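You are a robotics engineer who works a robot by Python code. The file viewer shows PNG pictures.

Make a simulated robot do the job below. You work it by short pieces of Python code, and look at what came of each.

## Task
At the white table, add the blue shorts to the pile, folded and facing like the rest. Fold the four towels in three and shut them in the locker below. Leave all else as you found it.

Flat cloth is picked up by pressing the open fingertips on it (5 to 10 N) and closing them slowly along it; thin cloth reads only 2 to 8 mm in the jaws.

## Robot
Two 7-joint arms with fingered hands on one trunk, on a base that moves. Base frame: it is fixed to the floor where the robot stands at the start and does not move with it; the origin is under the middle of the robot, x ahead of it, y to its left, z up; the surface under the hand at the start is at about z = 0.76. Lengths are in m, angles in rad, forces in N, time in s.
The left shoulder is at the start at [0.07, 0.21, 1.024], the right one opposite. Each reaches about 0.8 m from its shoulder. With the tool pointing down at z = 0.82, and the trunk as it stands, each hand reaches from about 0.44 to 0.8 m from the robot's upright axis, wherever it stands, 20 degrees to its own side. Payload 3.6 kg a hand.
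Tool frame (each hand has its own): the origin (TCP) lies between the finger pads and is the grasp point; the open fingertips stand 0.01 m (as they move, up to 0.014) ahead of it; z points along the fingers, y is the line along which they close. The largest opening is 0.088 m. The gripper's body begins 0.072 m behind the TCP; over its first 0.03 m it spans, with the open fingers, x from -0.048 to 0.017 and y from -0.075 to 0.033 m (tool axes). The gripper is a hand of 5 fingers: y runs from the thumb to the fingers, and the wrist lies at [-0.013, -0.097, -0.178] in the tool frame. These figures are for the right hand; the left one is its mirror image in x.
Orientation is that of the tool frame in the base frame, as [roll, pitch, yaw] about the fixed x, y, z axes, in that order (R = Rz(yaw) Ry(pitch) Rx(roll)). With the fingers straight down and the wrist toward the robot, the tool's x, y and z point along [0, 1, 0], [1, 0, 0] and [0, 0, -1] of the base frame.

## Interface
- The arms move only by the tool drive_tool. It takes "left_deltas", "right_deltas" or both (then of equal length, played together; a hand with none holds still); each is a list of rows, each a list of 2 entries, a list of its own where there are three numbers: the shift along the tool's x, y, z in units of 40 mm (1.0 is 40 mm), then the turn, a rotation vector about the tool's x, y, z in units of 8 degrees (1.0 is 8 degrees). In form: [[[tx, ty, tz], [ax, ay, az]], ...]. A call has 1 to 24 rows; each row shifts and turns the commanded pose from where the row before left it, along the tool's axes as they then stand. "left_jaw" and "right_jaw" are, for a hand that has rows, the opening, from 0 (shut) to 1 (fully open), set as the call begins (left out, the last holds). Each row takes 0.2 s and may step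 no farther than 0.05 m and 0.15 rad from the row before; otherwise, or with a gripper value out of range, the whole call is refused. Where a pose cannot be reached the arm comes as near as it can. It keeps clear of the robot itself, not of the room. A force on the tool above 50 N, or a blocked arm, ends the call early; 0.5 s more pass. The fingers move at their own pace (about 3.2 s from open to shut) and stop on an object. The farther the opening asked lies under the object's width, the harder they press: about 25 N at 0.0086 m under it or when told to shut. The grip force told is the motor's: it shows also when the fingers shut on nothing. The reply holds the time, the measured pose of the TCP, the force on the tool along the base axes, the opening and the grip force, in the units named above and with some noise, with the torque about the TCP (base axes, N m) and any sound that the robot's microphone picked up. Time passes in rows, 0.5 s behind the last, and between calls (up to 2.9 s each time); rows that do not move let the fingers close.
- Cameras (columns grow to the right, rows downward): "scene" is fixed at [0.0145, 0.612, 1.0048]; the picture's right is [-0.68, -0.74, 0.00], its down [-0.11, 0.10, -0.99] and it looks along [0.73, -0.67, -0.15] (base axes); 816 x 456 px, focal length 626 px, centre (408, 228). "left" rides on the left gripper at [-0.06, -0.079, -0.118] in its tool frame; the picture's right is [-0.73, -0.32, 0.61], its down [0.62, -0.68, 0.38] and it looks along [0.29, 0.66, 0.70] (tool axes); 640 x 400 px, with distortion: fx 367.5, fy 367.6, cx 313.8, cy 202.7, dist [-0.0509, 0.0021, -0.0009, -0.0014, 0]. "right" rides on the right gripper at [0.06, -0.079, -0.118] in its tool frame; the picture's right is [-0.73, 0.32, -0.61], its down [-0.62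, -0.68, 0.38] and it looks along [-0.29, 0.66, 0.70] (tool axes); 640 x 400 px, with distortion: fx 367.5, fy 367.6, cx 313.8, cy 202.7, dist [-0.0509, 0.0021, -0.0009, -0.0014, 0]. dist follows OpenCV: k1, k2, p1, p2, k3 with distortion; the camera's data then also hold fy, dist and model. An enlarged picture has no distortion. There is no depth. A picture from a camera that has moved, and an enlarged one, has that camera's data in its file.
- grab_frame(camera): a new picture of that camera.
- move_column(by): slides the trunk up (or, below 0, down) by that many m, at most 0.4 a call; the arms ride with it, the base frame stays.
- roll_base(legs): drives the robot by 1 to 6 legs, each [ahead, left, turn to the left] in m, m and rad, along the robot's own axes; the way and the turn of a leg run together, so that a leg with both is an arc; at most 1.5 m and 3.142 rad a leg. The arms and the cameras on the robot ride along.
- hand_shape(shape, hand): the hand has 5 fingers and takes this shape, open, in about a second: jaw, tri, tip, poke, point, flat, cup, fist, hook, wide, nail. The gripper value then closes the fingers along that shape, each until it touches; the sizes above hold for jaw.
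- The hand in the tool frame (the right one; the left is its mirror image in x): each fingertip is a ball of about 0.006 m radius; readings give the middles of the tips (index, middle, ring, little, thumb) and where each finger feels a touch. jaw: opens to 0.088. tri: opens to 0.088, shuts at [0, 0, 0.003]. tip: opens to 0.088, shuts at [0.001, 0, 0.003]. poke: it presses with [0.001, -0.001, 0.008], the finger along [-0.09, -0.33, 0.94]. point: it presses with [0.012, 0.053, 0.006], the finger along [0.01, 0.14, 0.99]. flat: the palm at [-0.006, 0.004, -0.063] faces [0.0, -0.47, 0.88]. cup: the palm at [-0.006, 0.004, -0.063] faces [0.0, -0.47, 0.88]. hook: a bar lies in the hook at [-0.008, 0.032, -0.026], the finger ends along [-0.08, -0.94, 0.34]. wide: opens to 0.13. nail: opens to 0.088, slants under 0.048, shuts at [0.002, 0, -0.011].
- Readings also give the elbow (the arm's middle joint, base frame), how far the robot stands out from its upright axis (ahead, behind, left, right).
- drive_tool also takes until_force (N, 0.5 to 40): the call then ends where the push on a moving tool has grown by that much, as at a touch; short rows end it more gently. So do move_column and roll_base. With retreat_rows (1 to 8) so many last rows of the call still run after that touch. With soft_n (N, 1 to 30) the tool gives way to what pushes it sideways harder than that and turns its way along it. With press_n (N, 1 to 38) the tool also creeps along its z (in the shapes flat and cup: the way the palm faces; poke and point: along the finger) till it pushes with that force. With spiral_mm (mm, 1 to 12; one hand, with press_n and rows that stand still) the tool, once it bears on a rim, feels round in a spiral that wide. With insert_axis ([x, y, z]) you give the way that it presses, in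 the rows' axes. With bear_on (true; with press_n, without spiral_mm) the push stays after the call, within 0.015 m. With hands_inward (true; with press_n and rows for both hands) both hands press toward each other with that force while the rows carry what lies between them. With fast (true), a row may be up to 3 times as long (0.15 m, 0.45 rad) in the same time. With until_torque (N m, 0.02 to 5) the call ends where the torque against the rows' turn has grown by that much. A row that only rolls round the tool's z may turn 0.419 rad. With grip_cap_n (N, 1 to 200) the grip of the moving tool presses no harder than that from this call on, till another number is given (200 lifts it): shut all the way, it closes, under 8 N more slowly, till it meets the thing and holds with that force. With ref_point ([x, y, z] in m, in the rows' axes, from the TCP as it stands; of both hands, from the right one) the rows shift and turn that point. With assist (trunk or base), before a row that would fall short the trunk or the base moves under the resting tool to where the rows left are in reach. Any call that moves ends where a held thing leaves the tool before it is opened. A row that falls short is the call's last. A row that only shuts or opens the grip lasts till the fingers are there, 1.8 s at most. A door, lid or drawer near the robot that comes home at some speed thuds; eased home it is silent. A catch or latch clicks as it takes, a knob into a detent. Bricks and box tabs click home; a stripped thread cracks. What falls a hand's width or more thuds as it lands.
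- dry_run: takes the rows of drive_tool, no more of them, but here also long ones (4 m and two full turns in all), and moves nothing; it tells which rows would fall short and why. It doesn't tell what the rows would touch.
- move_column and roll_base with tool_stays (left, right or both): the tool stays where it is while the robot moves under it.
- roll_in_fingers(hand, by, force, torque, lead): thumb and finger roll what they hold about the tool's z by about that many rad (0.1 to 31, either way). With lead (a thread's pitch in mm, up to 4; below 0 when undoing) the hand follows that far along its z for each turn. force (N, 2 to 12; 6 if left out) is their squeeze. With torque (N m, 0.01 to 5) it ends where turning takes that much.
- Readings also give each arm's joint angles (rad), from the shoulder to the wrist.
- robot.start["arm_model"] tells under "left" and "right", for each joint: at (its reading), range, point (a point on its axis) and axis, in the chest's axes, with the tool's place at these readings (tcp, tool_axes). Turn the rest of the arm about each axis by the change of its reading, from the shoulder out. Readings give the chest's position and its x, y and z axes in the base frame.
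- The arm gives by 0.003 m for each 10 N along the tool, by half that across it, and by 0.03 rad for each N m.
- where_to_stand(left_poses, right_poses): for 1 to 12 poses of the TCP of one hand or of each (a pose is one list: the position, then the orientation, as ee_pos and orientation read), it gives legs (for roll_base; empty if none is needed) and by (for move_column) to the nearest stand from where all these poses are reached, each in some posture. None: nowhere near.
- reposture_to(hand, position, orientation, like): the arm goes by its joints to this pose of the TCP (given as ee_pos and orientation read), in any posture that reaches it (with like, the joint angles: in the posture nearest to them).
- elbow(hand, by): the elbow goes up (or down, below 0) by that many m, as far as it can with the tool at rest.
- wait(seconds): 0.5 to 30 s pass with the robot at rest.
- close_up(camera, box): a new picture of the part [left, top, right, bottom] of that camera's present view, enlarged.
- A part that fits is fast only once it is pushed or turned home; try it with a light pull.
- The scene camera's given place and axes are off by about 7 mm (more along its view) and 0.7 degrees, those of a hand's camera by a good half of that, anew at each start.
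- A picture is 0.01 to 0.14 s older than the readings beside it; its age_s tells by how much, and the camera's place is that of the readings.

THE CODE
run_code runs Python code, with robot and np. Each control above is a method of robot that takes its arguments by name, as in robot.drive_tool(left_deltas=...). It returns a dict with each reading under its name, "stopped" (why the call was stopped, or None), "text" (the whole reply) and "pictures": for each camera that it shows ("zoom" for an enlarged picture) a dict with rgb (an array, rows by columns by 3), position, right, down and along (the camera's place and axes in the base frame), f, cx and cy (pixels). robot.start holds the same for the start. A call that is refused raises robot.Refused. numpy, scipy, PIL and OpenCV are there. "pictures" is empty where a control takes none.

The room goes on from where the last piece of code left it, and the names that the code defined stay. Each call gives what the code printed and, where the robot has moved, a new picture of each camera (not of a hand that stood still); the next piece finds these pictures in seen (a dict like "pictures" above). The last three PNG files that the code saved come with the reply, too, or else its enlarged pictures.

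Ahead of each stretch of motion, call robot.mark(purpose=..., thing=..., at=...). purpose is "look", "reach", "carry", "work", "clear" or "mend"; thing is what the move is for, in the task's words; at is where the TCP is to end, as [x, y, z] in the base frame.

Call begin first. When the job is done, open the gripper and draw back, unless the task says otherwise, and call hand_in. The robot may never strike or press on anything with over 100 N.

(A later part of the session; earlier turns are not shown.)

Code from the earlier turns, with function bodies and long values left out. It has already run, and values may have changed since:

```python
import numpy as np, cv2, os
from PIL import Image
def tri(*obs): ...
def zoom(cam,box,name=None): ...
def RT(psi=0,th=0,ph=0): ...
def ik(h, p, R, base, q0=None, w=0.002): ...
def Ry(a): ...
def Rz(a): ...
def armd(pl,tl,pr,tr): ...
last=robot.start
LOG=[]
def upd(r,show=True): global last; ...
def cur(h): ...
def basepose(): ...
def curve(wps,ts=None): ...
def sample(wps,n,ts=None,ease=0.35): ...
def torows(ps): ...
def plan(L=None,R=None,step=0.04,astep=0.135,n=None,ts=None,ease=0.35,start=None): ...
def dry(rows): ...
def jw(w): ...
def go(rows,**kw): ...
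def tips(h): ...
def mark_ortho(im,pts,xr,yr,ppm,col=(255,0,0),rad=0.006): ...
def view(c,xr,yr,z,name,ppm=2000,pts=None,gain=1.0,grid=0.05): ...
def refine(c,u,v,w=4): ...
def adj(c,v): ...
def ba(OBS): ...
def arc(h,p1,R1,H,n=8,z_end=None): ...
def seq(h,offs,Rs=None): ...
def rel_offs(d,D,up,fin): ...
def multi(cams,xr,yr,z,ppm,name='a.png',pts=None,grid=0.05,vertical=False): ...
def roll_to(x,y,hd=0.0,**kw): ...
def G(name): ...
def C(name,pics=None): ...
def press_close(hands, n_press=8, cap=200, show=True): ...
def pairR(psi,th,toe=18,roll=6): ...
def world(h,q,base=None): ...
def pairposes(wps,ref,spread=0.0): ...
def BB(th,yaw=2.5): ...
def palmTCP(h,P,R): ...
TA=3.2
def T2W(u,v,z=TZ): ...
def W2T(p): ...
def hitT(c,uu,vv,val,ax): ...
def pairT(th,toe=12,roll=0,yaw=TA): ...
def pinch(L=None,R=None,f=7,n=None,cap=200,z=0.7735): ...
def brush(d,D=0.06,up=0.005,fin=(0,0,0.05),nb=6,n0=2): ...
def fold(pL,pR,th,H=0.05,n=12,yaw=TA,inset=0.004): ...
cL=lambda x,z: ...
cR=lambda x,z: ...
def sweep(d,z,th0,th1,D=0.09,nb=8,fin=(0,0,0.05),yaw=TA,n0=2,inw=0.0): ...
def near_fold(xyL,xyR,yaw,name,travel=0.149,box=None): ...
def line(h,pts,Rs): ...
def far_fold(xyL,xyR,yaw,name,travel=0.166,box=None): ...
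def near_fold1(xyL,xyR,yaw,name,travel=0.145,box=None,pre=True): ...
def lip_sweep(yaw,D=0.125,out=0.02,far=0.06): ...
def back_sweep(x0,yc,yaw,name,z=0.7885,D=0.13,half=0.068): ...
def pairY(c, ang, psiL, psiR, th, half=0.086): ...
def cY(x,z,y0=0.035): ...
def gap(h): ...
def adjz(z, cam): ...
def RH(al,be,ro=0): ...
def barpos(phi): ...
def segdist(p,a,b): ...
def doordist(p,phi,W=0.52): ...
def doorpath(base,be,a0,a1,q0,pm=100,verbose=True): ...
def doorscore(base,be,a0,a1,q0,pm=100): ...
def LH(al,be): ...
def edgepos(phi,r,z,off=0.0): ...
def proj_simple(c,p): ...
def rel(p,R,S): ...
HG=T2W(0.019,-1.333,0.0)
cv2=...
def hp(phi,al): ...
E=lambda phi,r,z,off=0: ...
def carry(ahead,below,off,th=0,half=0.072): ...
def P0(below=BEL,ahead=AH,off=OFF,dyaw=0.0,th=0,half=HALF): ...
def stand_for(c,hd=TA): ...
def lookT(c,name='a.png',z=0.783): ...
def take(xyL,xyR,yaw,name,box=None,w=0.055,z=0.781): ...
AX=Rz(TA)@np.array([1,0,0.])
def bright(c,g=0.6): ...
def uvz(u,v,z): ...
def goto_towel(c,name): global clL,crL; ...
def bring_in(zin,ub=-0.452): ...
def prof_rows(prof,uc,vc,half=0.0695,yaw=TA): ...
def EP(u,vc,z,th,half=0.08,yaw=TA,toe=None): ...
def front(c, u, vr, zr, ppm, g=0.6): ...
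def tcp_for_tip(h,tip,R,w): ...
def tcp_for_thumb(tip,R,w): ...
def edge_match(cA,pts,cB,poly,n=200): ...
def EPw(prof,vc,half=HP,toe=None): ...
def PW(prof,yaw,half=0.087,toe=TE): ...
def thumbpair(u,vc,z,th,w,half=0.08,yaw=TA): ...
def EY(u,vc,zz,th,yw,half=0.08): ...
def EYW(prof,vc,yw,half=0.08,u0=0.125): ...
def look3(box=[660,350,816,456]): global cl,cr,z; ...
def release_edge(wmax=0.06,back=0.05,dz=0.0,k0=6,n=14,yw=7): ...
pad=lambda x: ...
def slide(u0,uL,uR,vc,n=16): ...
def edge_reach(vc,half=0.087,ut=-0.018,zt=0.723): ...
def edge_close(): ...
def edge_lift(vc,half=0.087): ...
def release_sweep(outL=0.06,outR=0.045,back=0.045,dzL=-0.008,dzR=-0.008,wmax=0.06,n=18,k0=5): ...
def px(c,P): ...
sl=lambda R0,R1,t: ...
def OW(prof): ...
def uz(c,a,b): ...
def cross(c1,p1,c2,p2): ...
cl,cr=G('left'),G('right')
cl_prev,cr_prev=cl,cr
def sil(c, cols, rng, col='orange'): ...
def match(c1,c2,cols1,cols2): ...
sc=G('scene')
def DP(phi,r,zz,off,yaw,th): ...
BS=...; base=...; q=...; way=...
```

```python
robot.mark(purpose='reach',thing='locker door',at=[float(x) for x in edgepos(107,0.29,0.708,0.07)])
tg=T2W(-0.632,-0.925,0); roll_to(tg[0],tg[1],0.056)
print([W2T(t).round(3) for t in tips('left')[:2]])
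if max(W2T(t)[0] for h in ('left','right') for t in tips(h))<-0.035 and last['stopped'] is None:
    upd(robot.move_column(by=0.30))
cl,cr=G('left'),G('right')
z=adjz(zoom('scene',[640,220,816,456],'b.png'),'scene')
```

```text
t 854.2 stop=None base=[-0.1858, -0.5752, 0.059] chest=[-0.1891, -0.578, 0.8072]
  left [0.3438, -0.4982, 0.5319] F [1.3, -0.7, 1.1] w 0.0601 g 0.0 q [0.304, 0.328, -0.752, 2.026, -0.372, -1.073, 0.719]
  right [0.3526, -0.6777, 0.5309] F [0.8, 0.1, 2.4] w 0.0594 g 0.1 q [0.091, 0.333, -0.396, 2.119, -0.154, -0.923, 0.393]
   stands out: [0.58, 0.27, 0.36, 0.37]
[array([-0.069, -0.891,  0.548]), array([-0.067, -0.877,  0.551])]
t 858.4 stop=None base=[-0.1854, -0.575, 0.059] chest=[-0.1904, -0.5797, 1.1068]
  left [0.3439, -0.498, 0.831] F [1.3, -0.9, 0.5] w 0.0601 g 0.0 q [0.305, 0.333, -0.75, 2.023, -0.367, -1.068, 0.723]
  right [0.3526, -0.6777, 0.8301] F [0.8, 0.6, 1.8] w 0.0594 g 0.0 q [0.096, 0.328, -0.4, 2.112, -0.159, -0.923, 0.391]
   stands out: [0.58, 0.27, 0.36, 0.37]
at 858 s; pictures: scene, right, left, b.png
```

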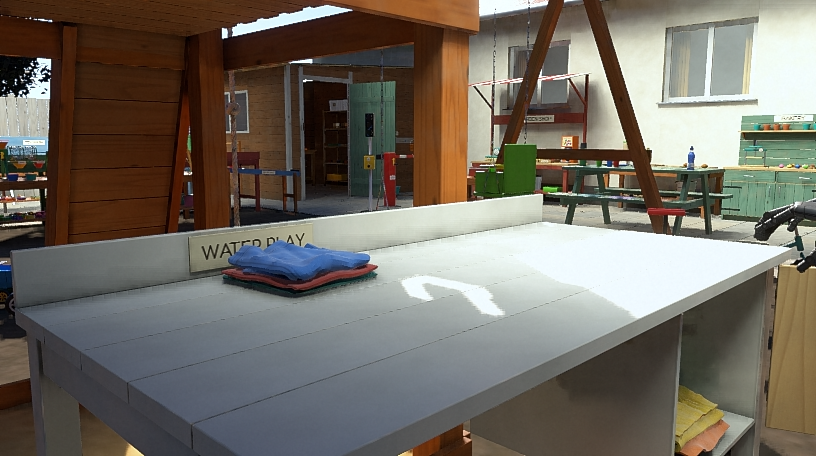

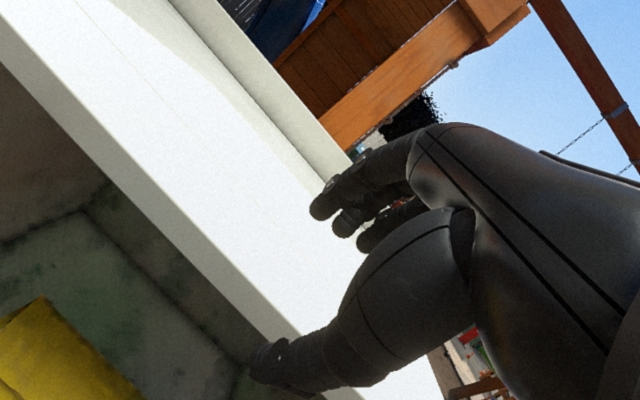

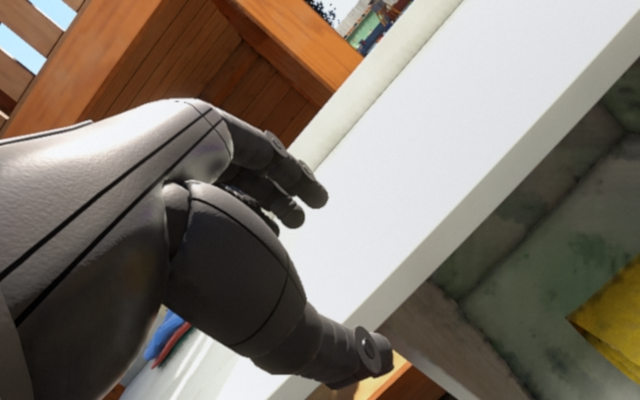

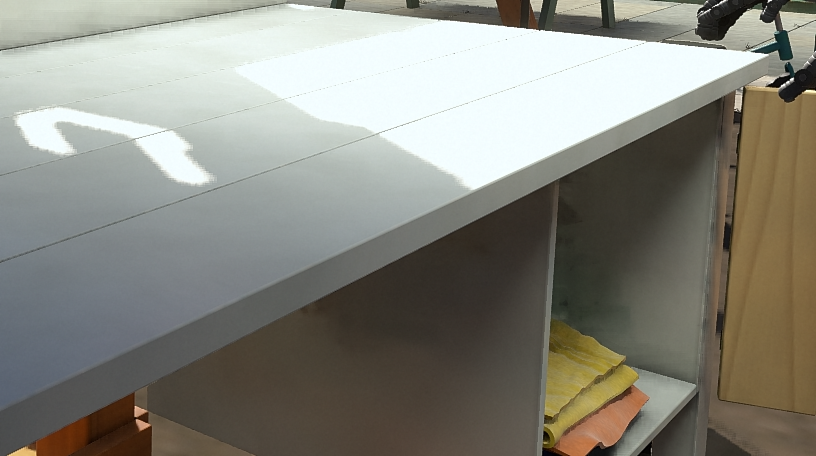

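```python
def TP(u,v,zz,yaw,th): return (T2W(u,v,zz),Rz(TA+yaw)@Ry(-th)@RT(0))
R=[TP(-0.11,-1.19,0.825,-8,22),TP(-0.165,-1.36,0.812,-26,10),DP(107,0.285,0.785,0.062,-35,2),DP(107,0.29,0.742,0.068,-34,0),DP(107,0.29,0.702,0.064,-32,0)]
rows,ps=plan(R=R,step=0.038); r=robot.dry_run(**rows); print(len(ps['right']),r['text'][:300])
print(np.array([W2T(p) for p,_ in ps['right']]).round(3)[::2])
if 'every row' in r['text']:
    go(rows,right_jaw=0,until_force=12) if False else go(rows,right_jaw=0)
    print(W2T(last['right_elbow']).round(3),np.array([W2T(t) for t in tips('right')]).round(3).tolist())
```

```text
21 every row is in reach
right fingertips at the last pose, as now bent (base frame): [[0.273, -1.117, 0.699], [0.266, -1.13, 0.699], [0.26, -1.142, 0.702], [0.253, -1.152, 0.712], [0.207, -1.087, 0.7]]
[[-0.101 -1.059  0.83 ]
 [-0.103 -1.099  0.829]
 [-0.107 -1.148  0.827]
 [-0.111 -1.202  0.824]
 [-0.125 -1.261  0.821]
 [-0.148 -1.32   0.816]
 [-0.173 -1.377  0.81 ]
 [-0.21  -1.437  0.801]
 [-0.235 -1.474  0.787]
 [-0.238 -1.483  0.742]
 [-0.24  -1.479  0.702]]
t 862.9 stop=None base=[-0.1855, -0.575, 0.059] chest=[-0.1909, -0.5809, 1.1074]
  left [0.3438, -0.4976, 0.832] F [1.3, -0.7, 0.6] w 0.0601 g 0.2 q [0.305, 0.335, -0.749, 2.023, -0.363, -1.066, 0.723]
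  right [0.2376, -1.1048, 0.7024] F [0.4, 0.7, 0.6] w 0.0 g 3.2 q [-0.305, 0.723, 0.415, 1.676, 0.543, -1.023, 0.382]
   right joints allow a turn about the tool's z of: [0.698, -1.571] | stands out: [0.58, 0.27, 0.36, 0.62]
[-0.603 -1.346  0.887] [[-0.234, -1.476, 0.7], [-0.244, -1.487, 0.699], [-0.249, -1.5, 0.701], [-0.234, -1.525, 0.713], [-0.243, -1.476, 0.701]]
at 863 s; pictures: scene, right
```

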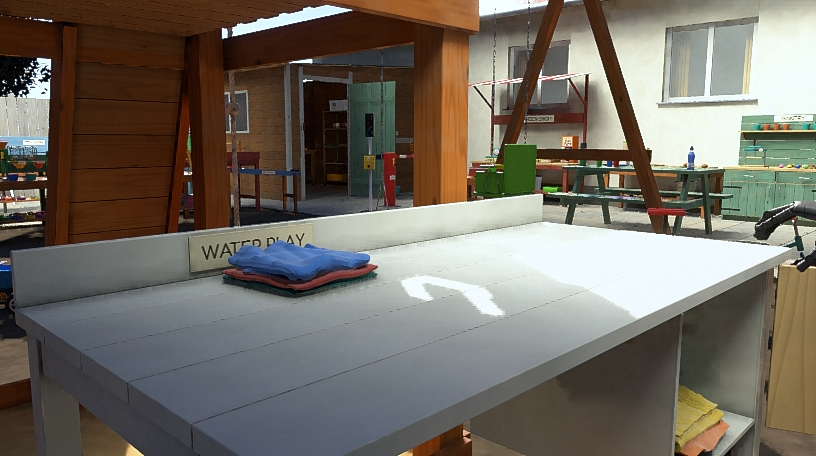

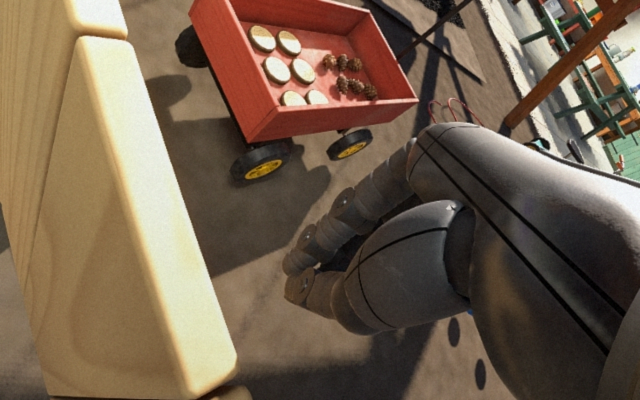

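```python
R=[DP(104,0.29,0.702,0.045,-31,0),DP(92,0.292,0.70,0.036,-28,2),DP(76,0.297,0.70,0.034,-22,7),DP(60,0.305,0.698,0.03,-13,14),DP(45,0.315,0.695,0.026,-4,25),DP(32,0.325,0.69,0.022,1,37)]
rows,ps=plan(R=R,n=24,ease=0.55); r=robot.dry_run(**rows); print(r['text'][:200])
if 'every row' in r['text']:
    robot.mark(purpose='work',thing='locker door',at=[float(x) for x in edgepos(0,0.345,0.675,0.015)])
    go(rows)
    print(W2T(last['right_elbow']).round(3),W2T(cur('right')[0]).round(3))
    z=adjz(zoom('scene',[640,220,816,456],'b.png'),'scene'); cl=G('left'); Image.fromarray(bright(cl,0.7)['rgb']).save('a.png')
```

```text
every row is in reach
right fingertips at the last pose, as now bent (base frame): [[0.288, -0.687, 0.687], [0.287, -0.701, 0.686], [0.289, -0.715, 0.689], [0.304, -0.727, 0.713], [0.281, -0.692, 0.68
t 868.2 stop=None base=[-0.1855, -0.575, 0.059] chest=[-0.1911, -0.5796, 1.1072]
  left [0.3437, -0.4975, 0.832] F [1.2, -1.0, 0.6] w 0.0601 g 0.0 q [0.307, 0.332, -0.75, 2.021, -0.365, -1.068, 0.721]
  right [0.2822, -0.692, 0.6893] F [-1.0, -1.9, 3.0] w 0.0 g 3.0 q [-0.304, 0.164, -0.305, 1.885, -0.812, -0.414, 0.906]
   right joints allow a turn about the tool's z of: [0.175, -2.094] | stands out: [0.58, 0.27, 0.36, 0.32]
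[-0.626 -1.176  0.808] [-0.172 -1.069  0.689]
at 868 s; pictures: scene, right, b.png, a.png
```

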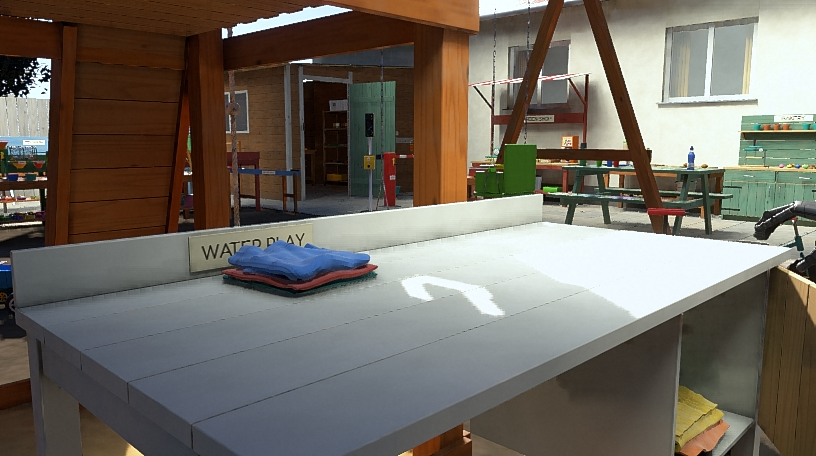

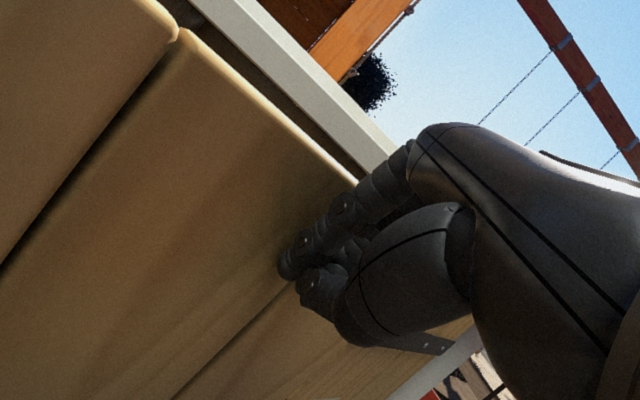

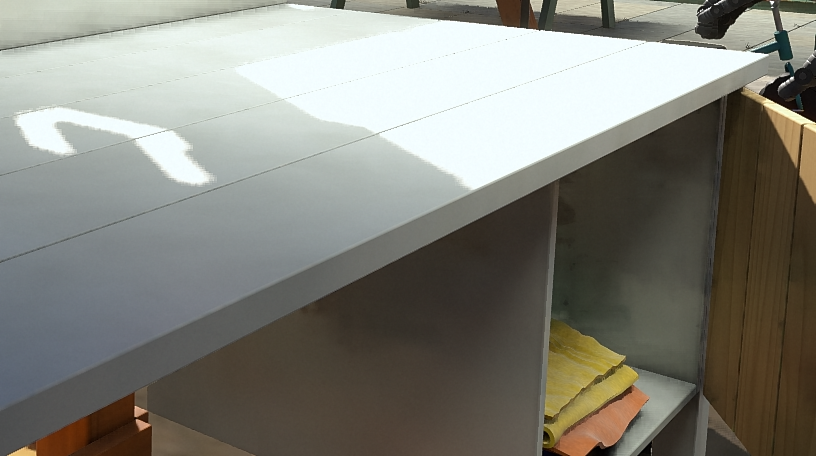

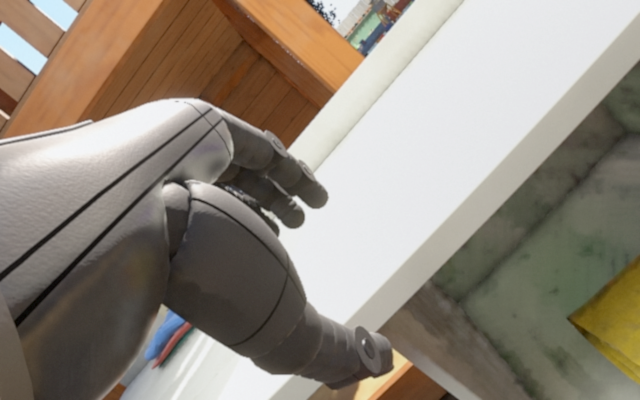

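```python
R=[DP(21,0.335,0.68,0.022,2,47),DP(11,0.345,0.672,0.022,2,54),DP(4,0.35,0.668,0.022,2,57)]
rows,ps=plan(R=R,n=13,ease=0.6); r=robot.dry_run(**rows); print(r['text'][:200])
if 'every row' in r['text']:
    go(rows)
    print(W2T(cur('right')[0]).round(3),np.array([W2T(t) for t in tips('right')]).round(3).tolist())
    z=adjz(zoom('scene',[640,220,816,456],'b.png'),'scene')
```

```text
every row is in reach
right fingertips at the last pose, as now bent (base frame): [[0.426, -0.594, 0.665], [0.428, -0.611, 0.666], [0.428, -0.624, 0.668], [0.429, -0.637, 0.687], [0.422, -0.603, 0.66
t 872.2 stop=None base=[-0.1855, -0.575, 0.059] chest=[-0.1906, -0.5793, 1.1072]
  left [0.3438, -0.4981, 0.832] F [1.0, -0.8, 0.8] w 0.0601 g 0.1 q [0.305, 0.332, -0.75, 2.025, -0.367, -1.07, 0.721]
  right [0.4236, -0.6009, 0.6663] F [-1.2, -0.7, 4.4] w 0.0 g 2.7 q [0.328, 0.058, -0.726, 0.929, -1.948, -0.716, 2.332]
   right_touch: [[0.0035, 0.0019, 0.0056], -, -, -, -] | right joints allow a turn about the tool's z of: [0.524, -3.665] | stands out: [0.62, 0.27, 0.36, 0.29]
[-0.025 -0.986  0.666] [[-0.022, -0.979, 0.665], [-0.022, -0.996, 0.665], [-0.022, -1.009, 0.668], [-0.022, -1.023, 0.687], [-0.027, -0.988, 0.666]]
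at 872 s; pictures: scene, right, b.png
```

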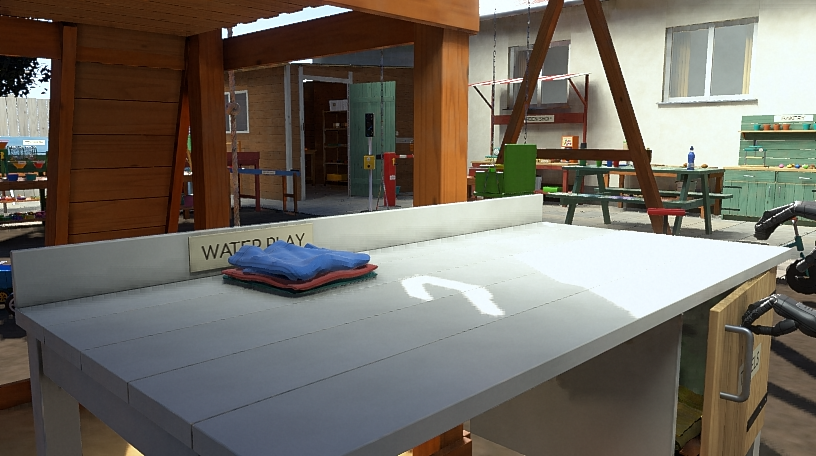

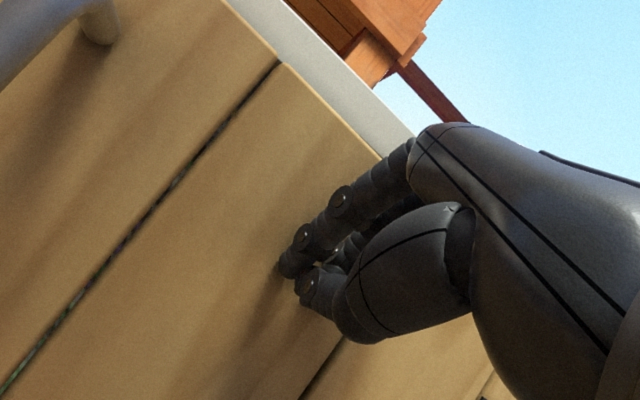

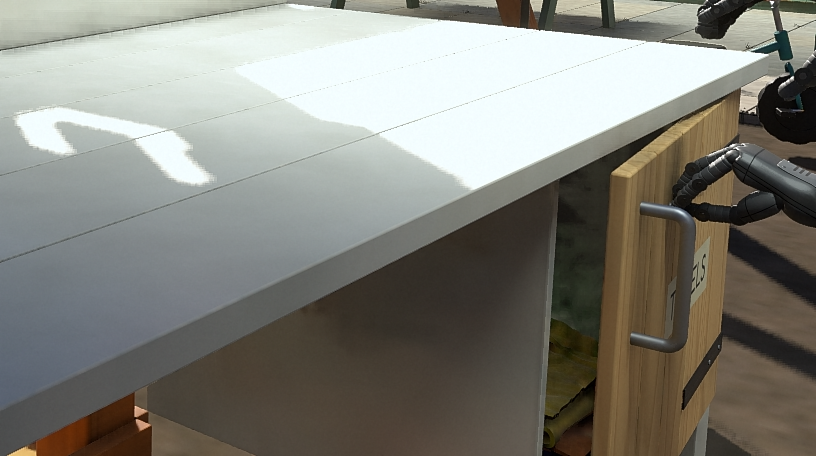

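```python
p,R_=cur('right')
rows,ps=plan(R=[(p+AX*0.042,R_)],n=12,ease=0.0); r=robot.dry_run(**rows); print(r['text'][:100])
if 'every row' in r['text']:
    go(rows,until_force=11)
    print(W2T(cur('right')[0]).round(4),np.array([W2T(t) for t in tips('right')]).round(3).tolist())
    z=adjz(zoom('scene',[640,220,816,456],'b.png'),'scene')
```

```text
every row is in reach
right fingertips at the last pose, as now bent (base frame): [[0.468, -0.591, 
t 875.1 stop=stopped in row 12 (right hand): the force on the tool changed by as much as was asked; the commanded pose now lies on the row's line, as far along as the tool got base=[-0.1854, -0.575, 0.059] chest=[-0.1909, -0.5793, 1.1072]
  left [0.3438, -0.4981, 0.8321] F [1.5, -0.3, 0.7] w 0.0601 g 0.1 q [0.307, 0.332, -0.75, 2.023, -0.365, -1.07, 0.721]
  right [0.4526, -0.5985, 0.6666] F [-5.4, 0.6, 4.2] w 0.0011 g 2.6 q [0.45, 0.012, -0.768, 0.733, -1.967, -0.74, 2.438]
   right_touch: [[0.0036, 0.0003, 0.0058], [-0.0121, 0.0161, -0.0004], -, -, -] | right joints allow a turn about the tool's z of: [0.524, -2.269] | stands out: [0.65, 0.27, 0.36, 0.28] | heard: click | stopped in row 12 (right hand): the force on the tool changed by as much as was asked; the commanded pose now lies on the row's line, as far along as the tool got
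[ 0.004 -0.985  0.667] [[0.006, -0.978, 0.665], [0.006, -0.996, 0.666], [0.006, -1.008, 0.667], [0.007, -1.022, 0.687], [0.001, -0.988, 0.666]]
at 875 s; pictures: scene, right, b.png
```

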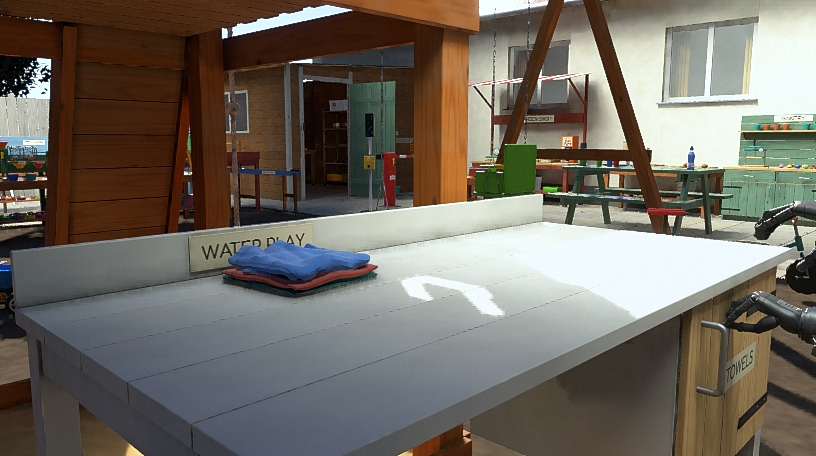

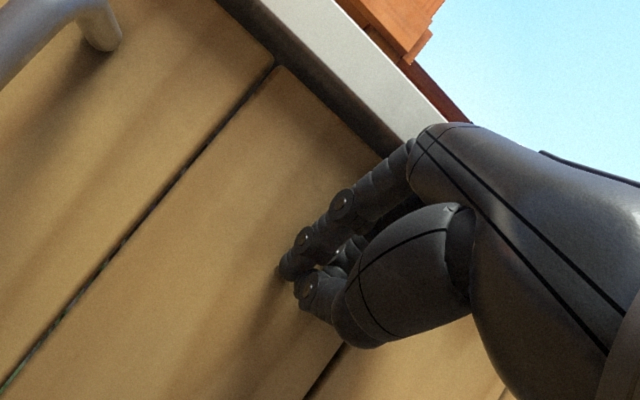

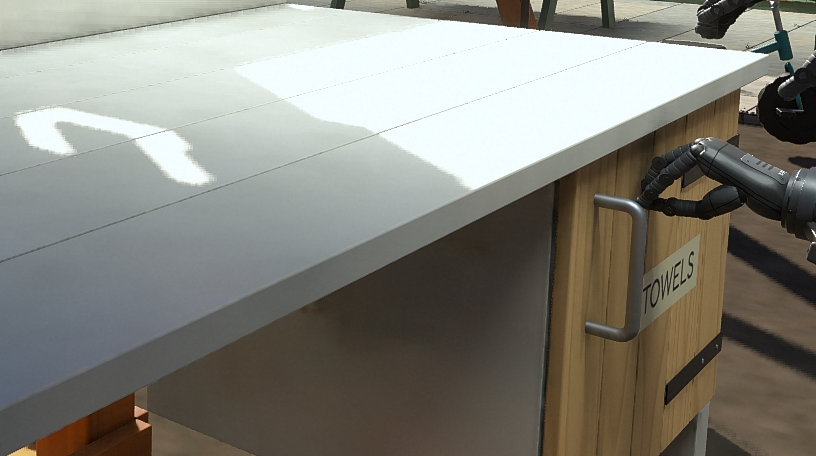

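```python
R=[TP(-0.05,-0.995,0.675,2,56),TP(-0.13,-1.05,0.72,0,45)]
rows,ps=plan(R=R,n=10); r=robot.dry_run(**rows); print(r['text'][:100])
robot.mark(purpose='clear',thing='locker door',at=[float(x) for x in R[-1][0]])
if 'every row' in r['text']:
    go(rows,right_jaw=jw(0.06))
now=robot.grab_frame(camera='scene')['pictures']['scene']['rgb']; st=robot.start['pictures']['scene']['rgb']
Image.fromarray(np.vstack([st,now])).save('a.png')
cp=lambda im: cv2.resize(im[270:456,660:800],None,fx=4,fy=4,interpolation=cv2.INTER_CUBIC)
Image.fromarray(np.hstack([cp(st),cp(now)])).save('b.png')
z=adjz(zoom('scene',[200,215,400,315],'c.png'),'scene')
```

```text
every row is in reach
right fingertips at the last pose, as now bent (base frame): [[0.327, -0.665, 
t 878.3 stop=None base=[-0.1854, -0.575, 0.059] chest=[-0.1907, -0.5796, 1.1076]
  left [0.3439, -0.4981, 0.8319] F [1.7, -0.8, 1.0] w 0.0601 g 0.1 q [0.305, 0.332, -0.75, 2.023, -0.367, -1.068, 0.723]
  right [0.3253, -0.6719, 0.7202] F [0.8, 0.6, 2.9] w 0.0605 g 0.2 q [-0.106, 0.291, -0.518, 1.796, -1.131, -0.565, 1.367]
   right joints allow a turn about the tool's z of: [0.873, -2.269] | stands out: [0.58, 0.27, 0.36, 0.36]
at 878 s; pictures: scene, right, a.png, b.png, c.png
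```

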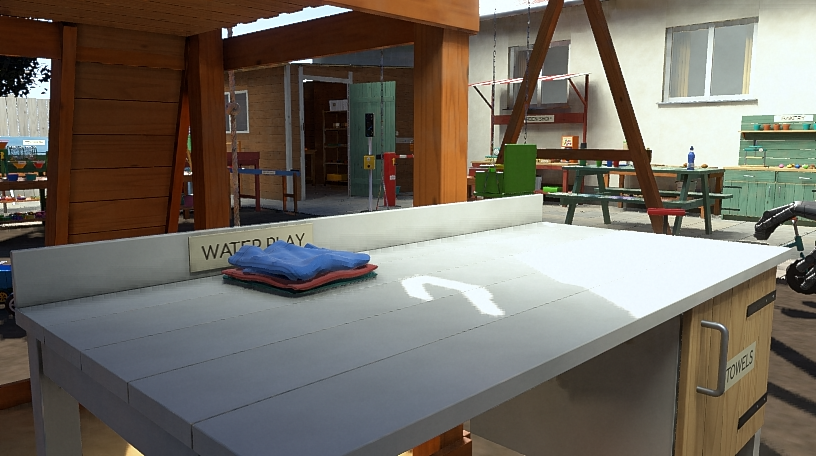

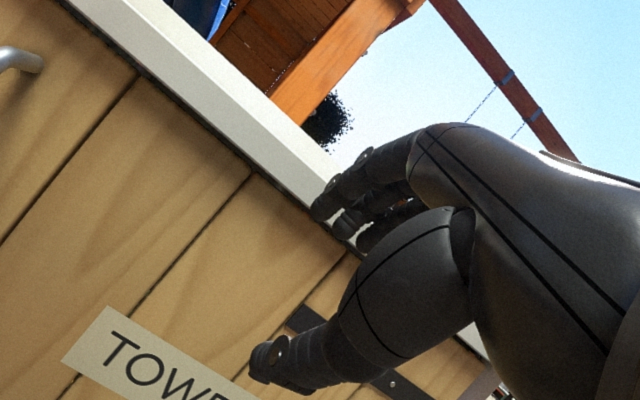

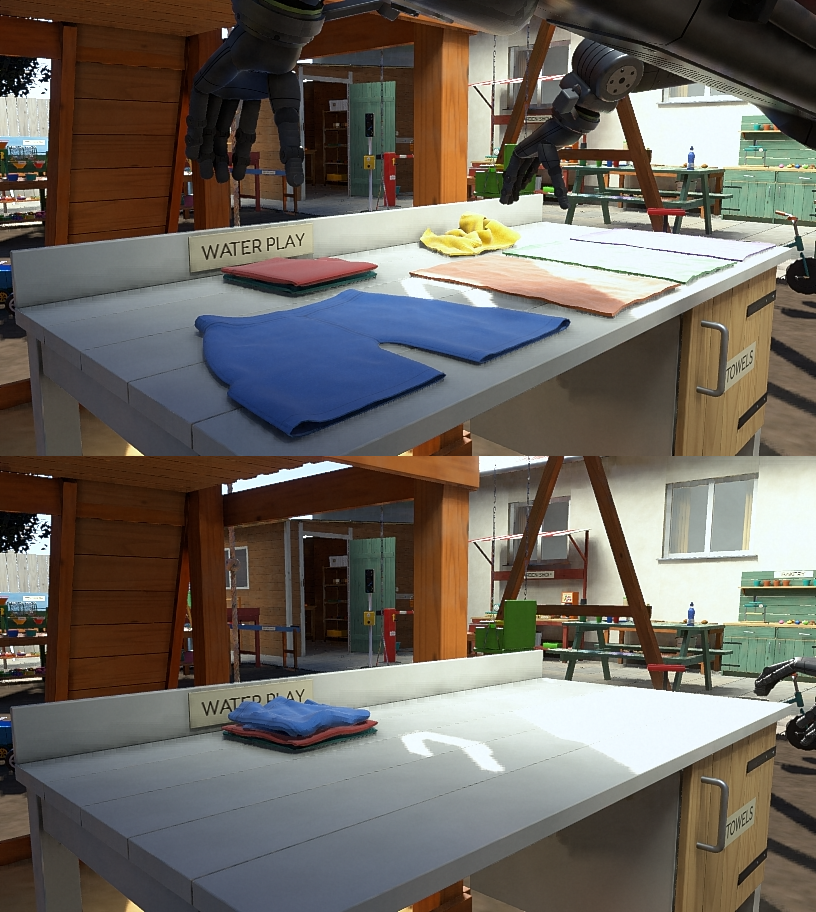

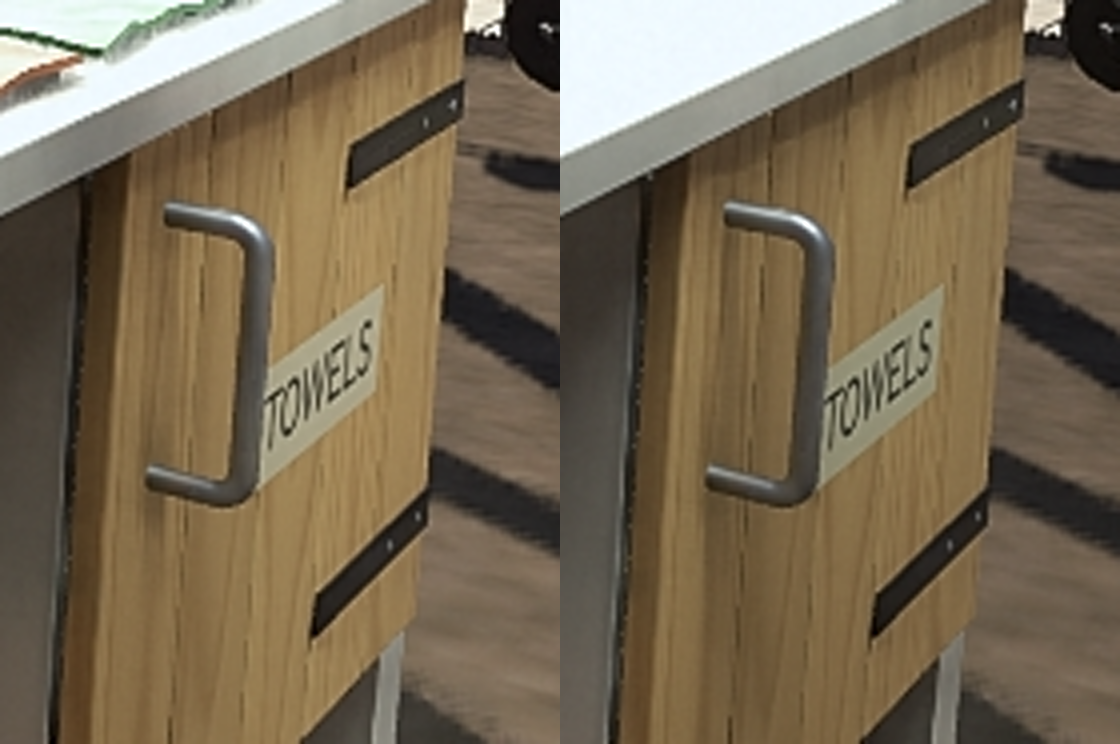

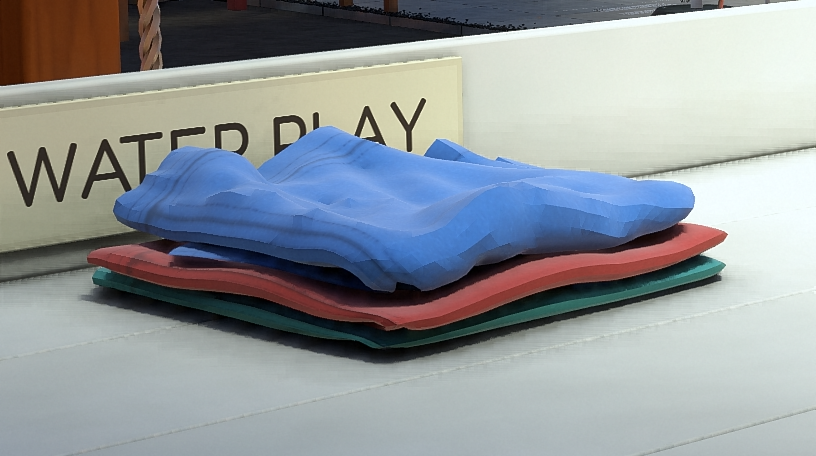

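Request:
hand_in()

```text
Handed in.
```

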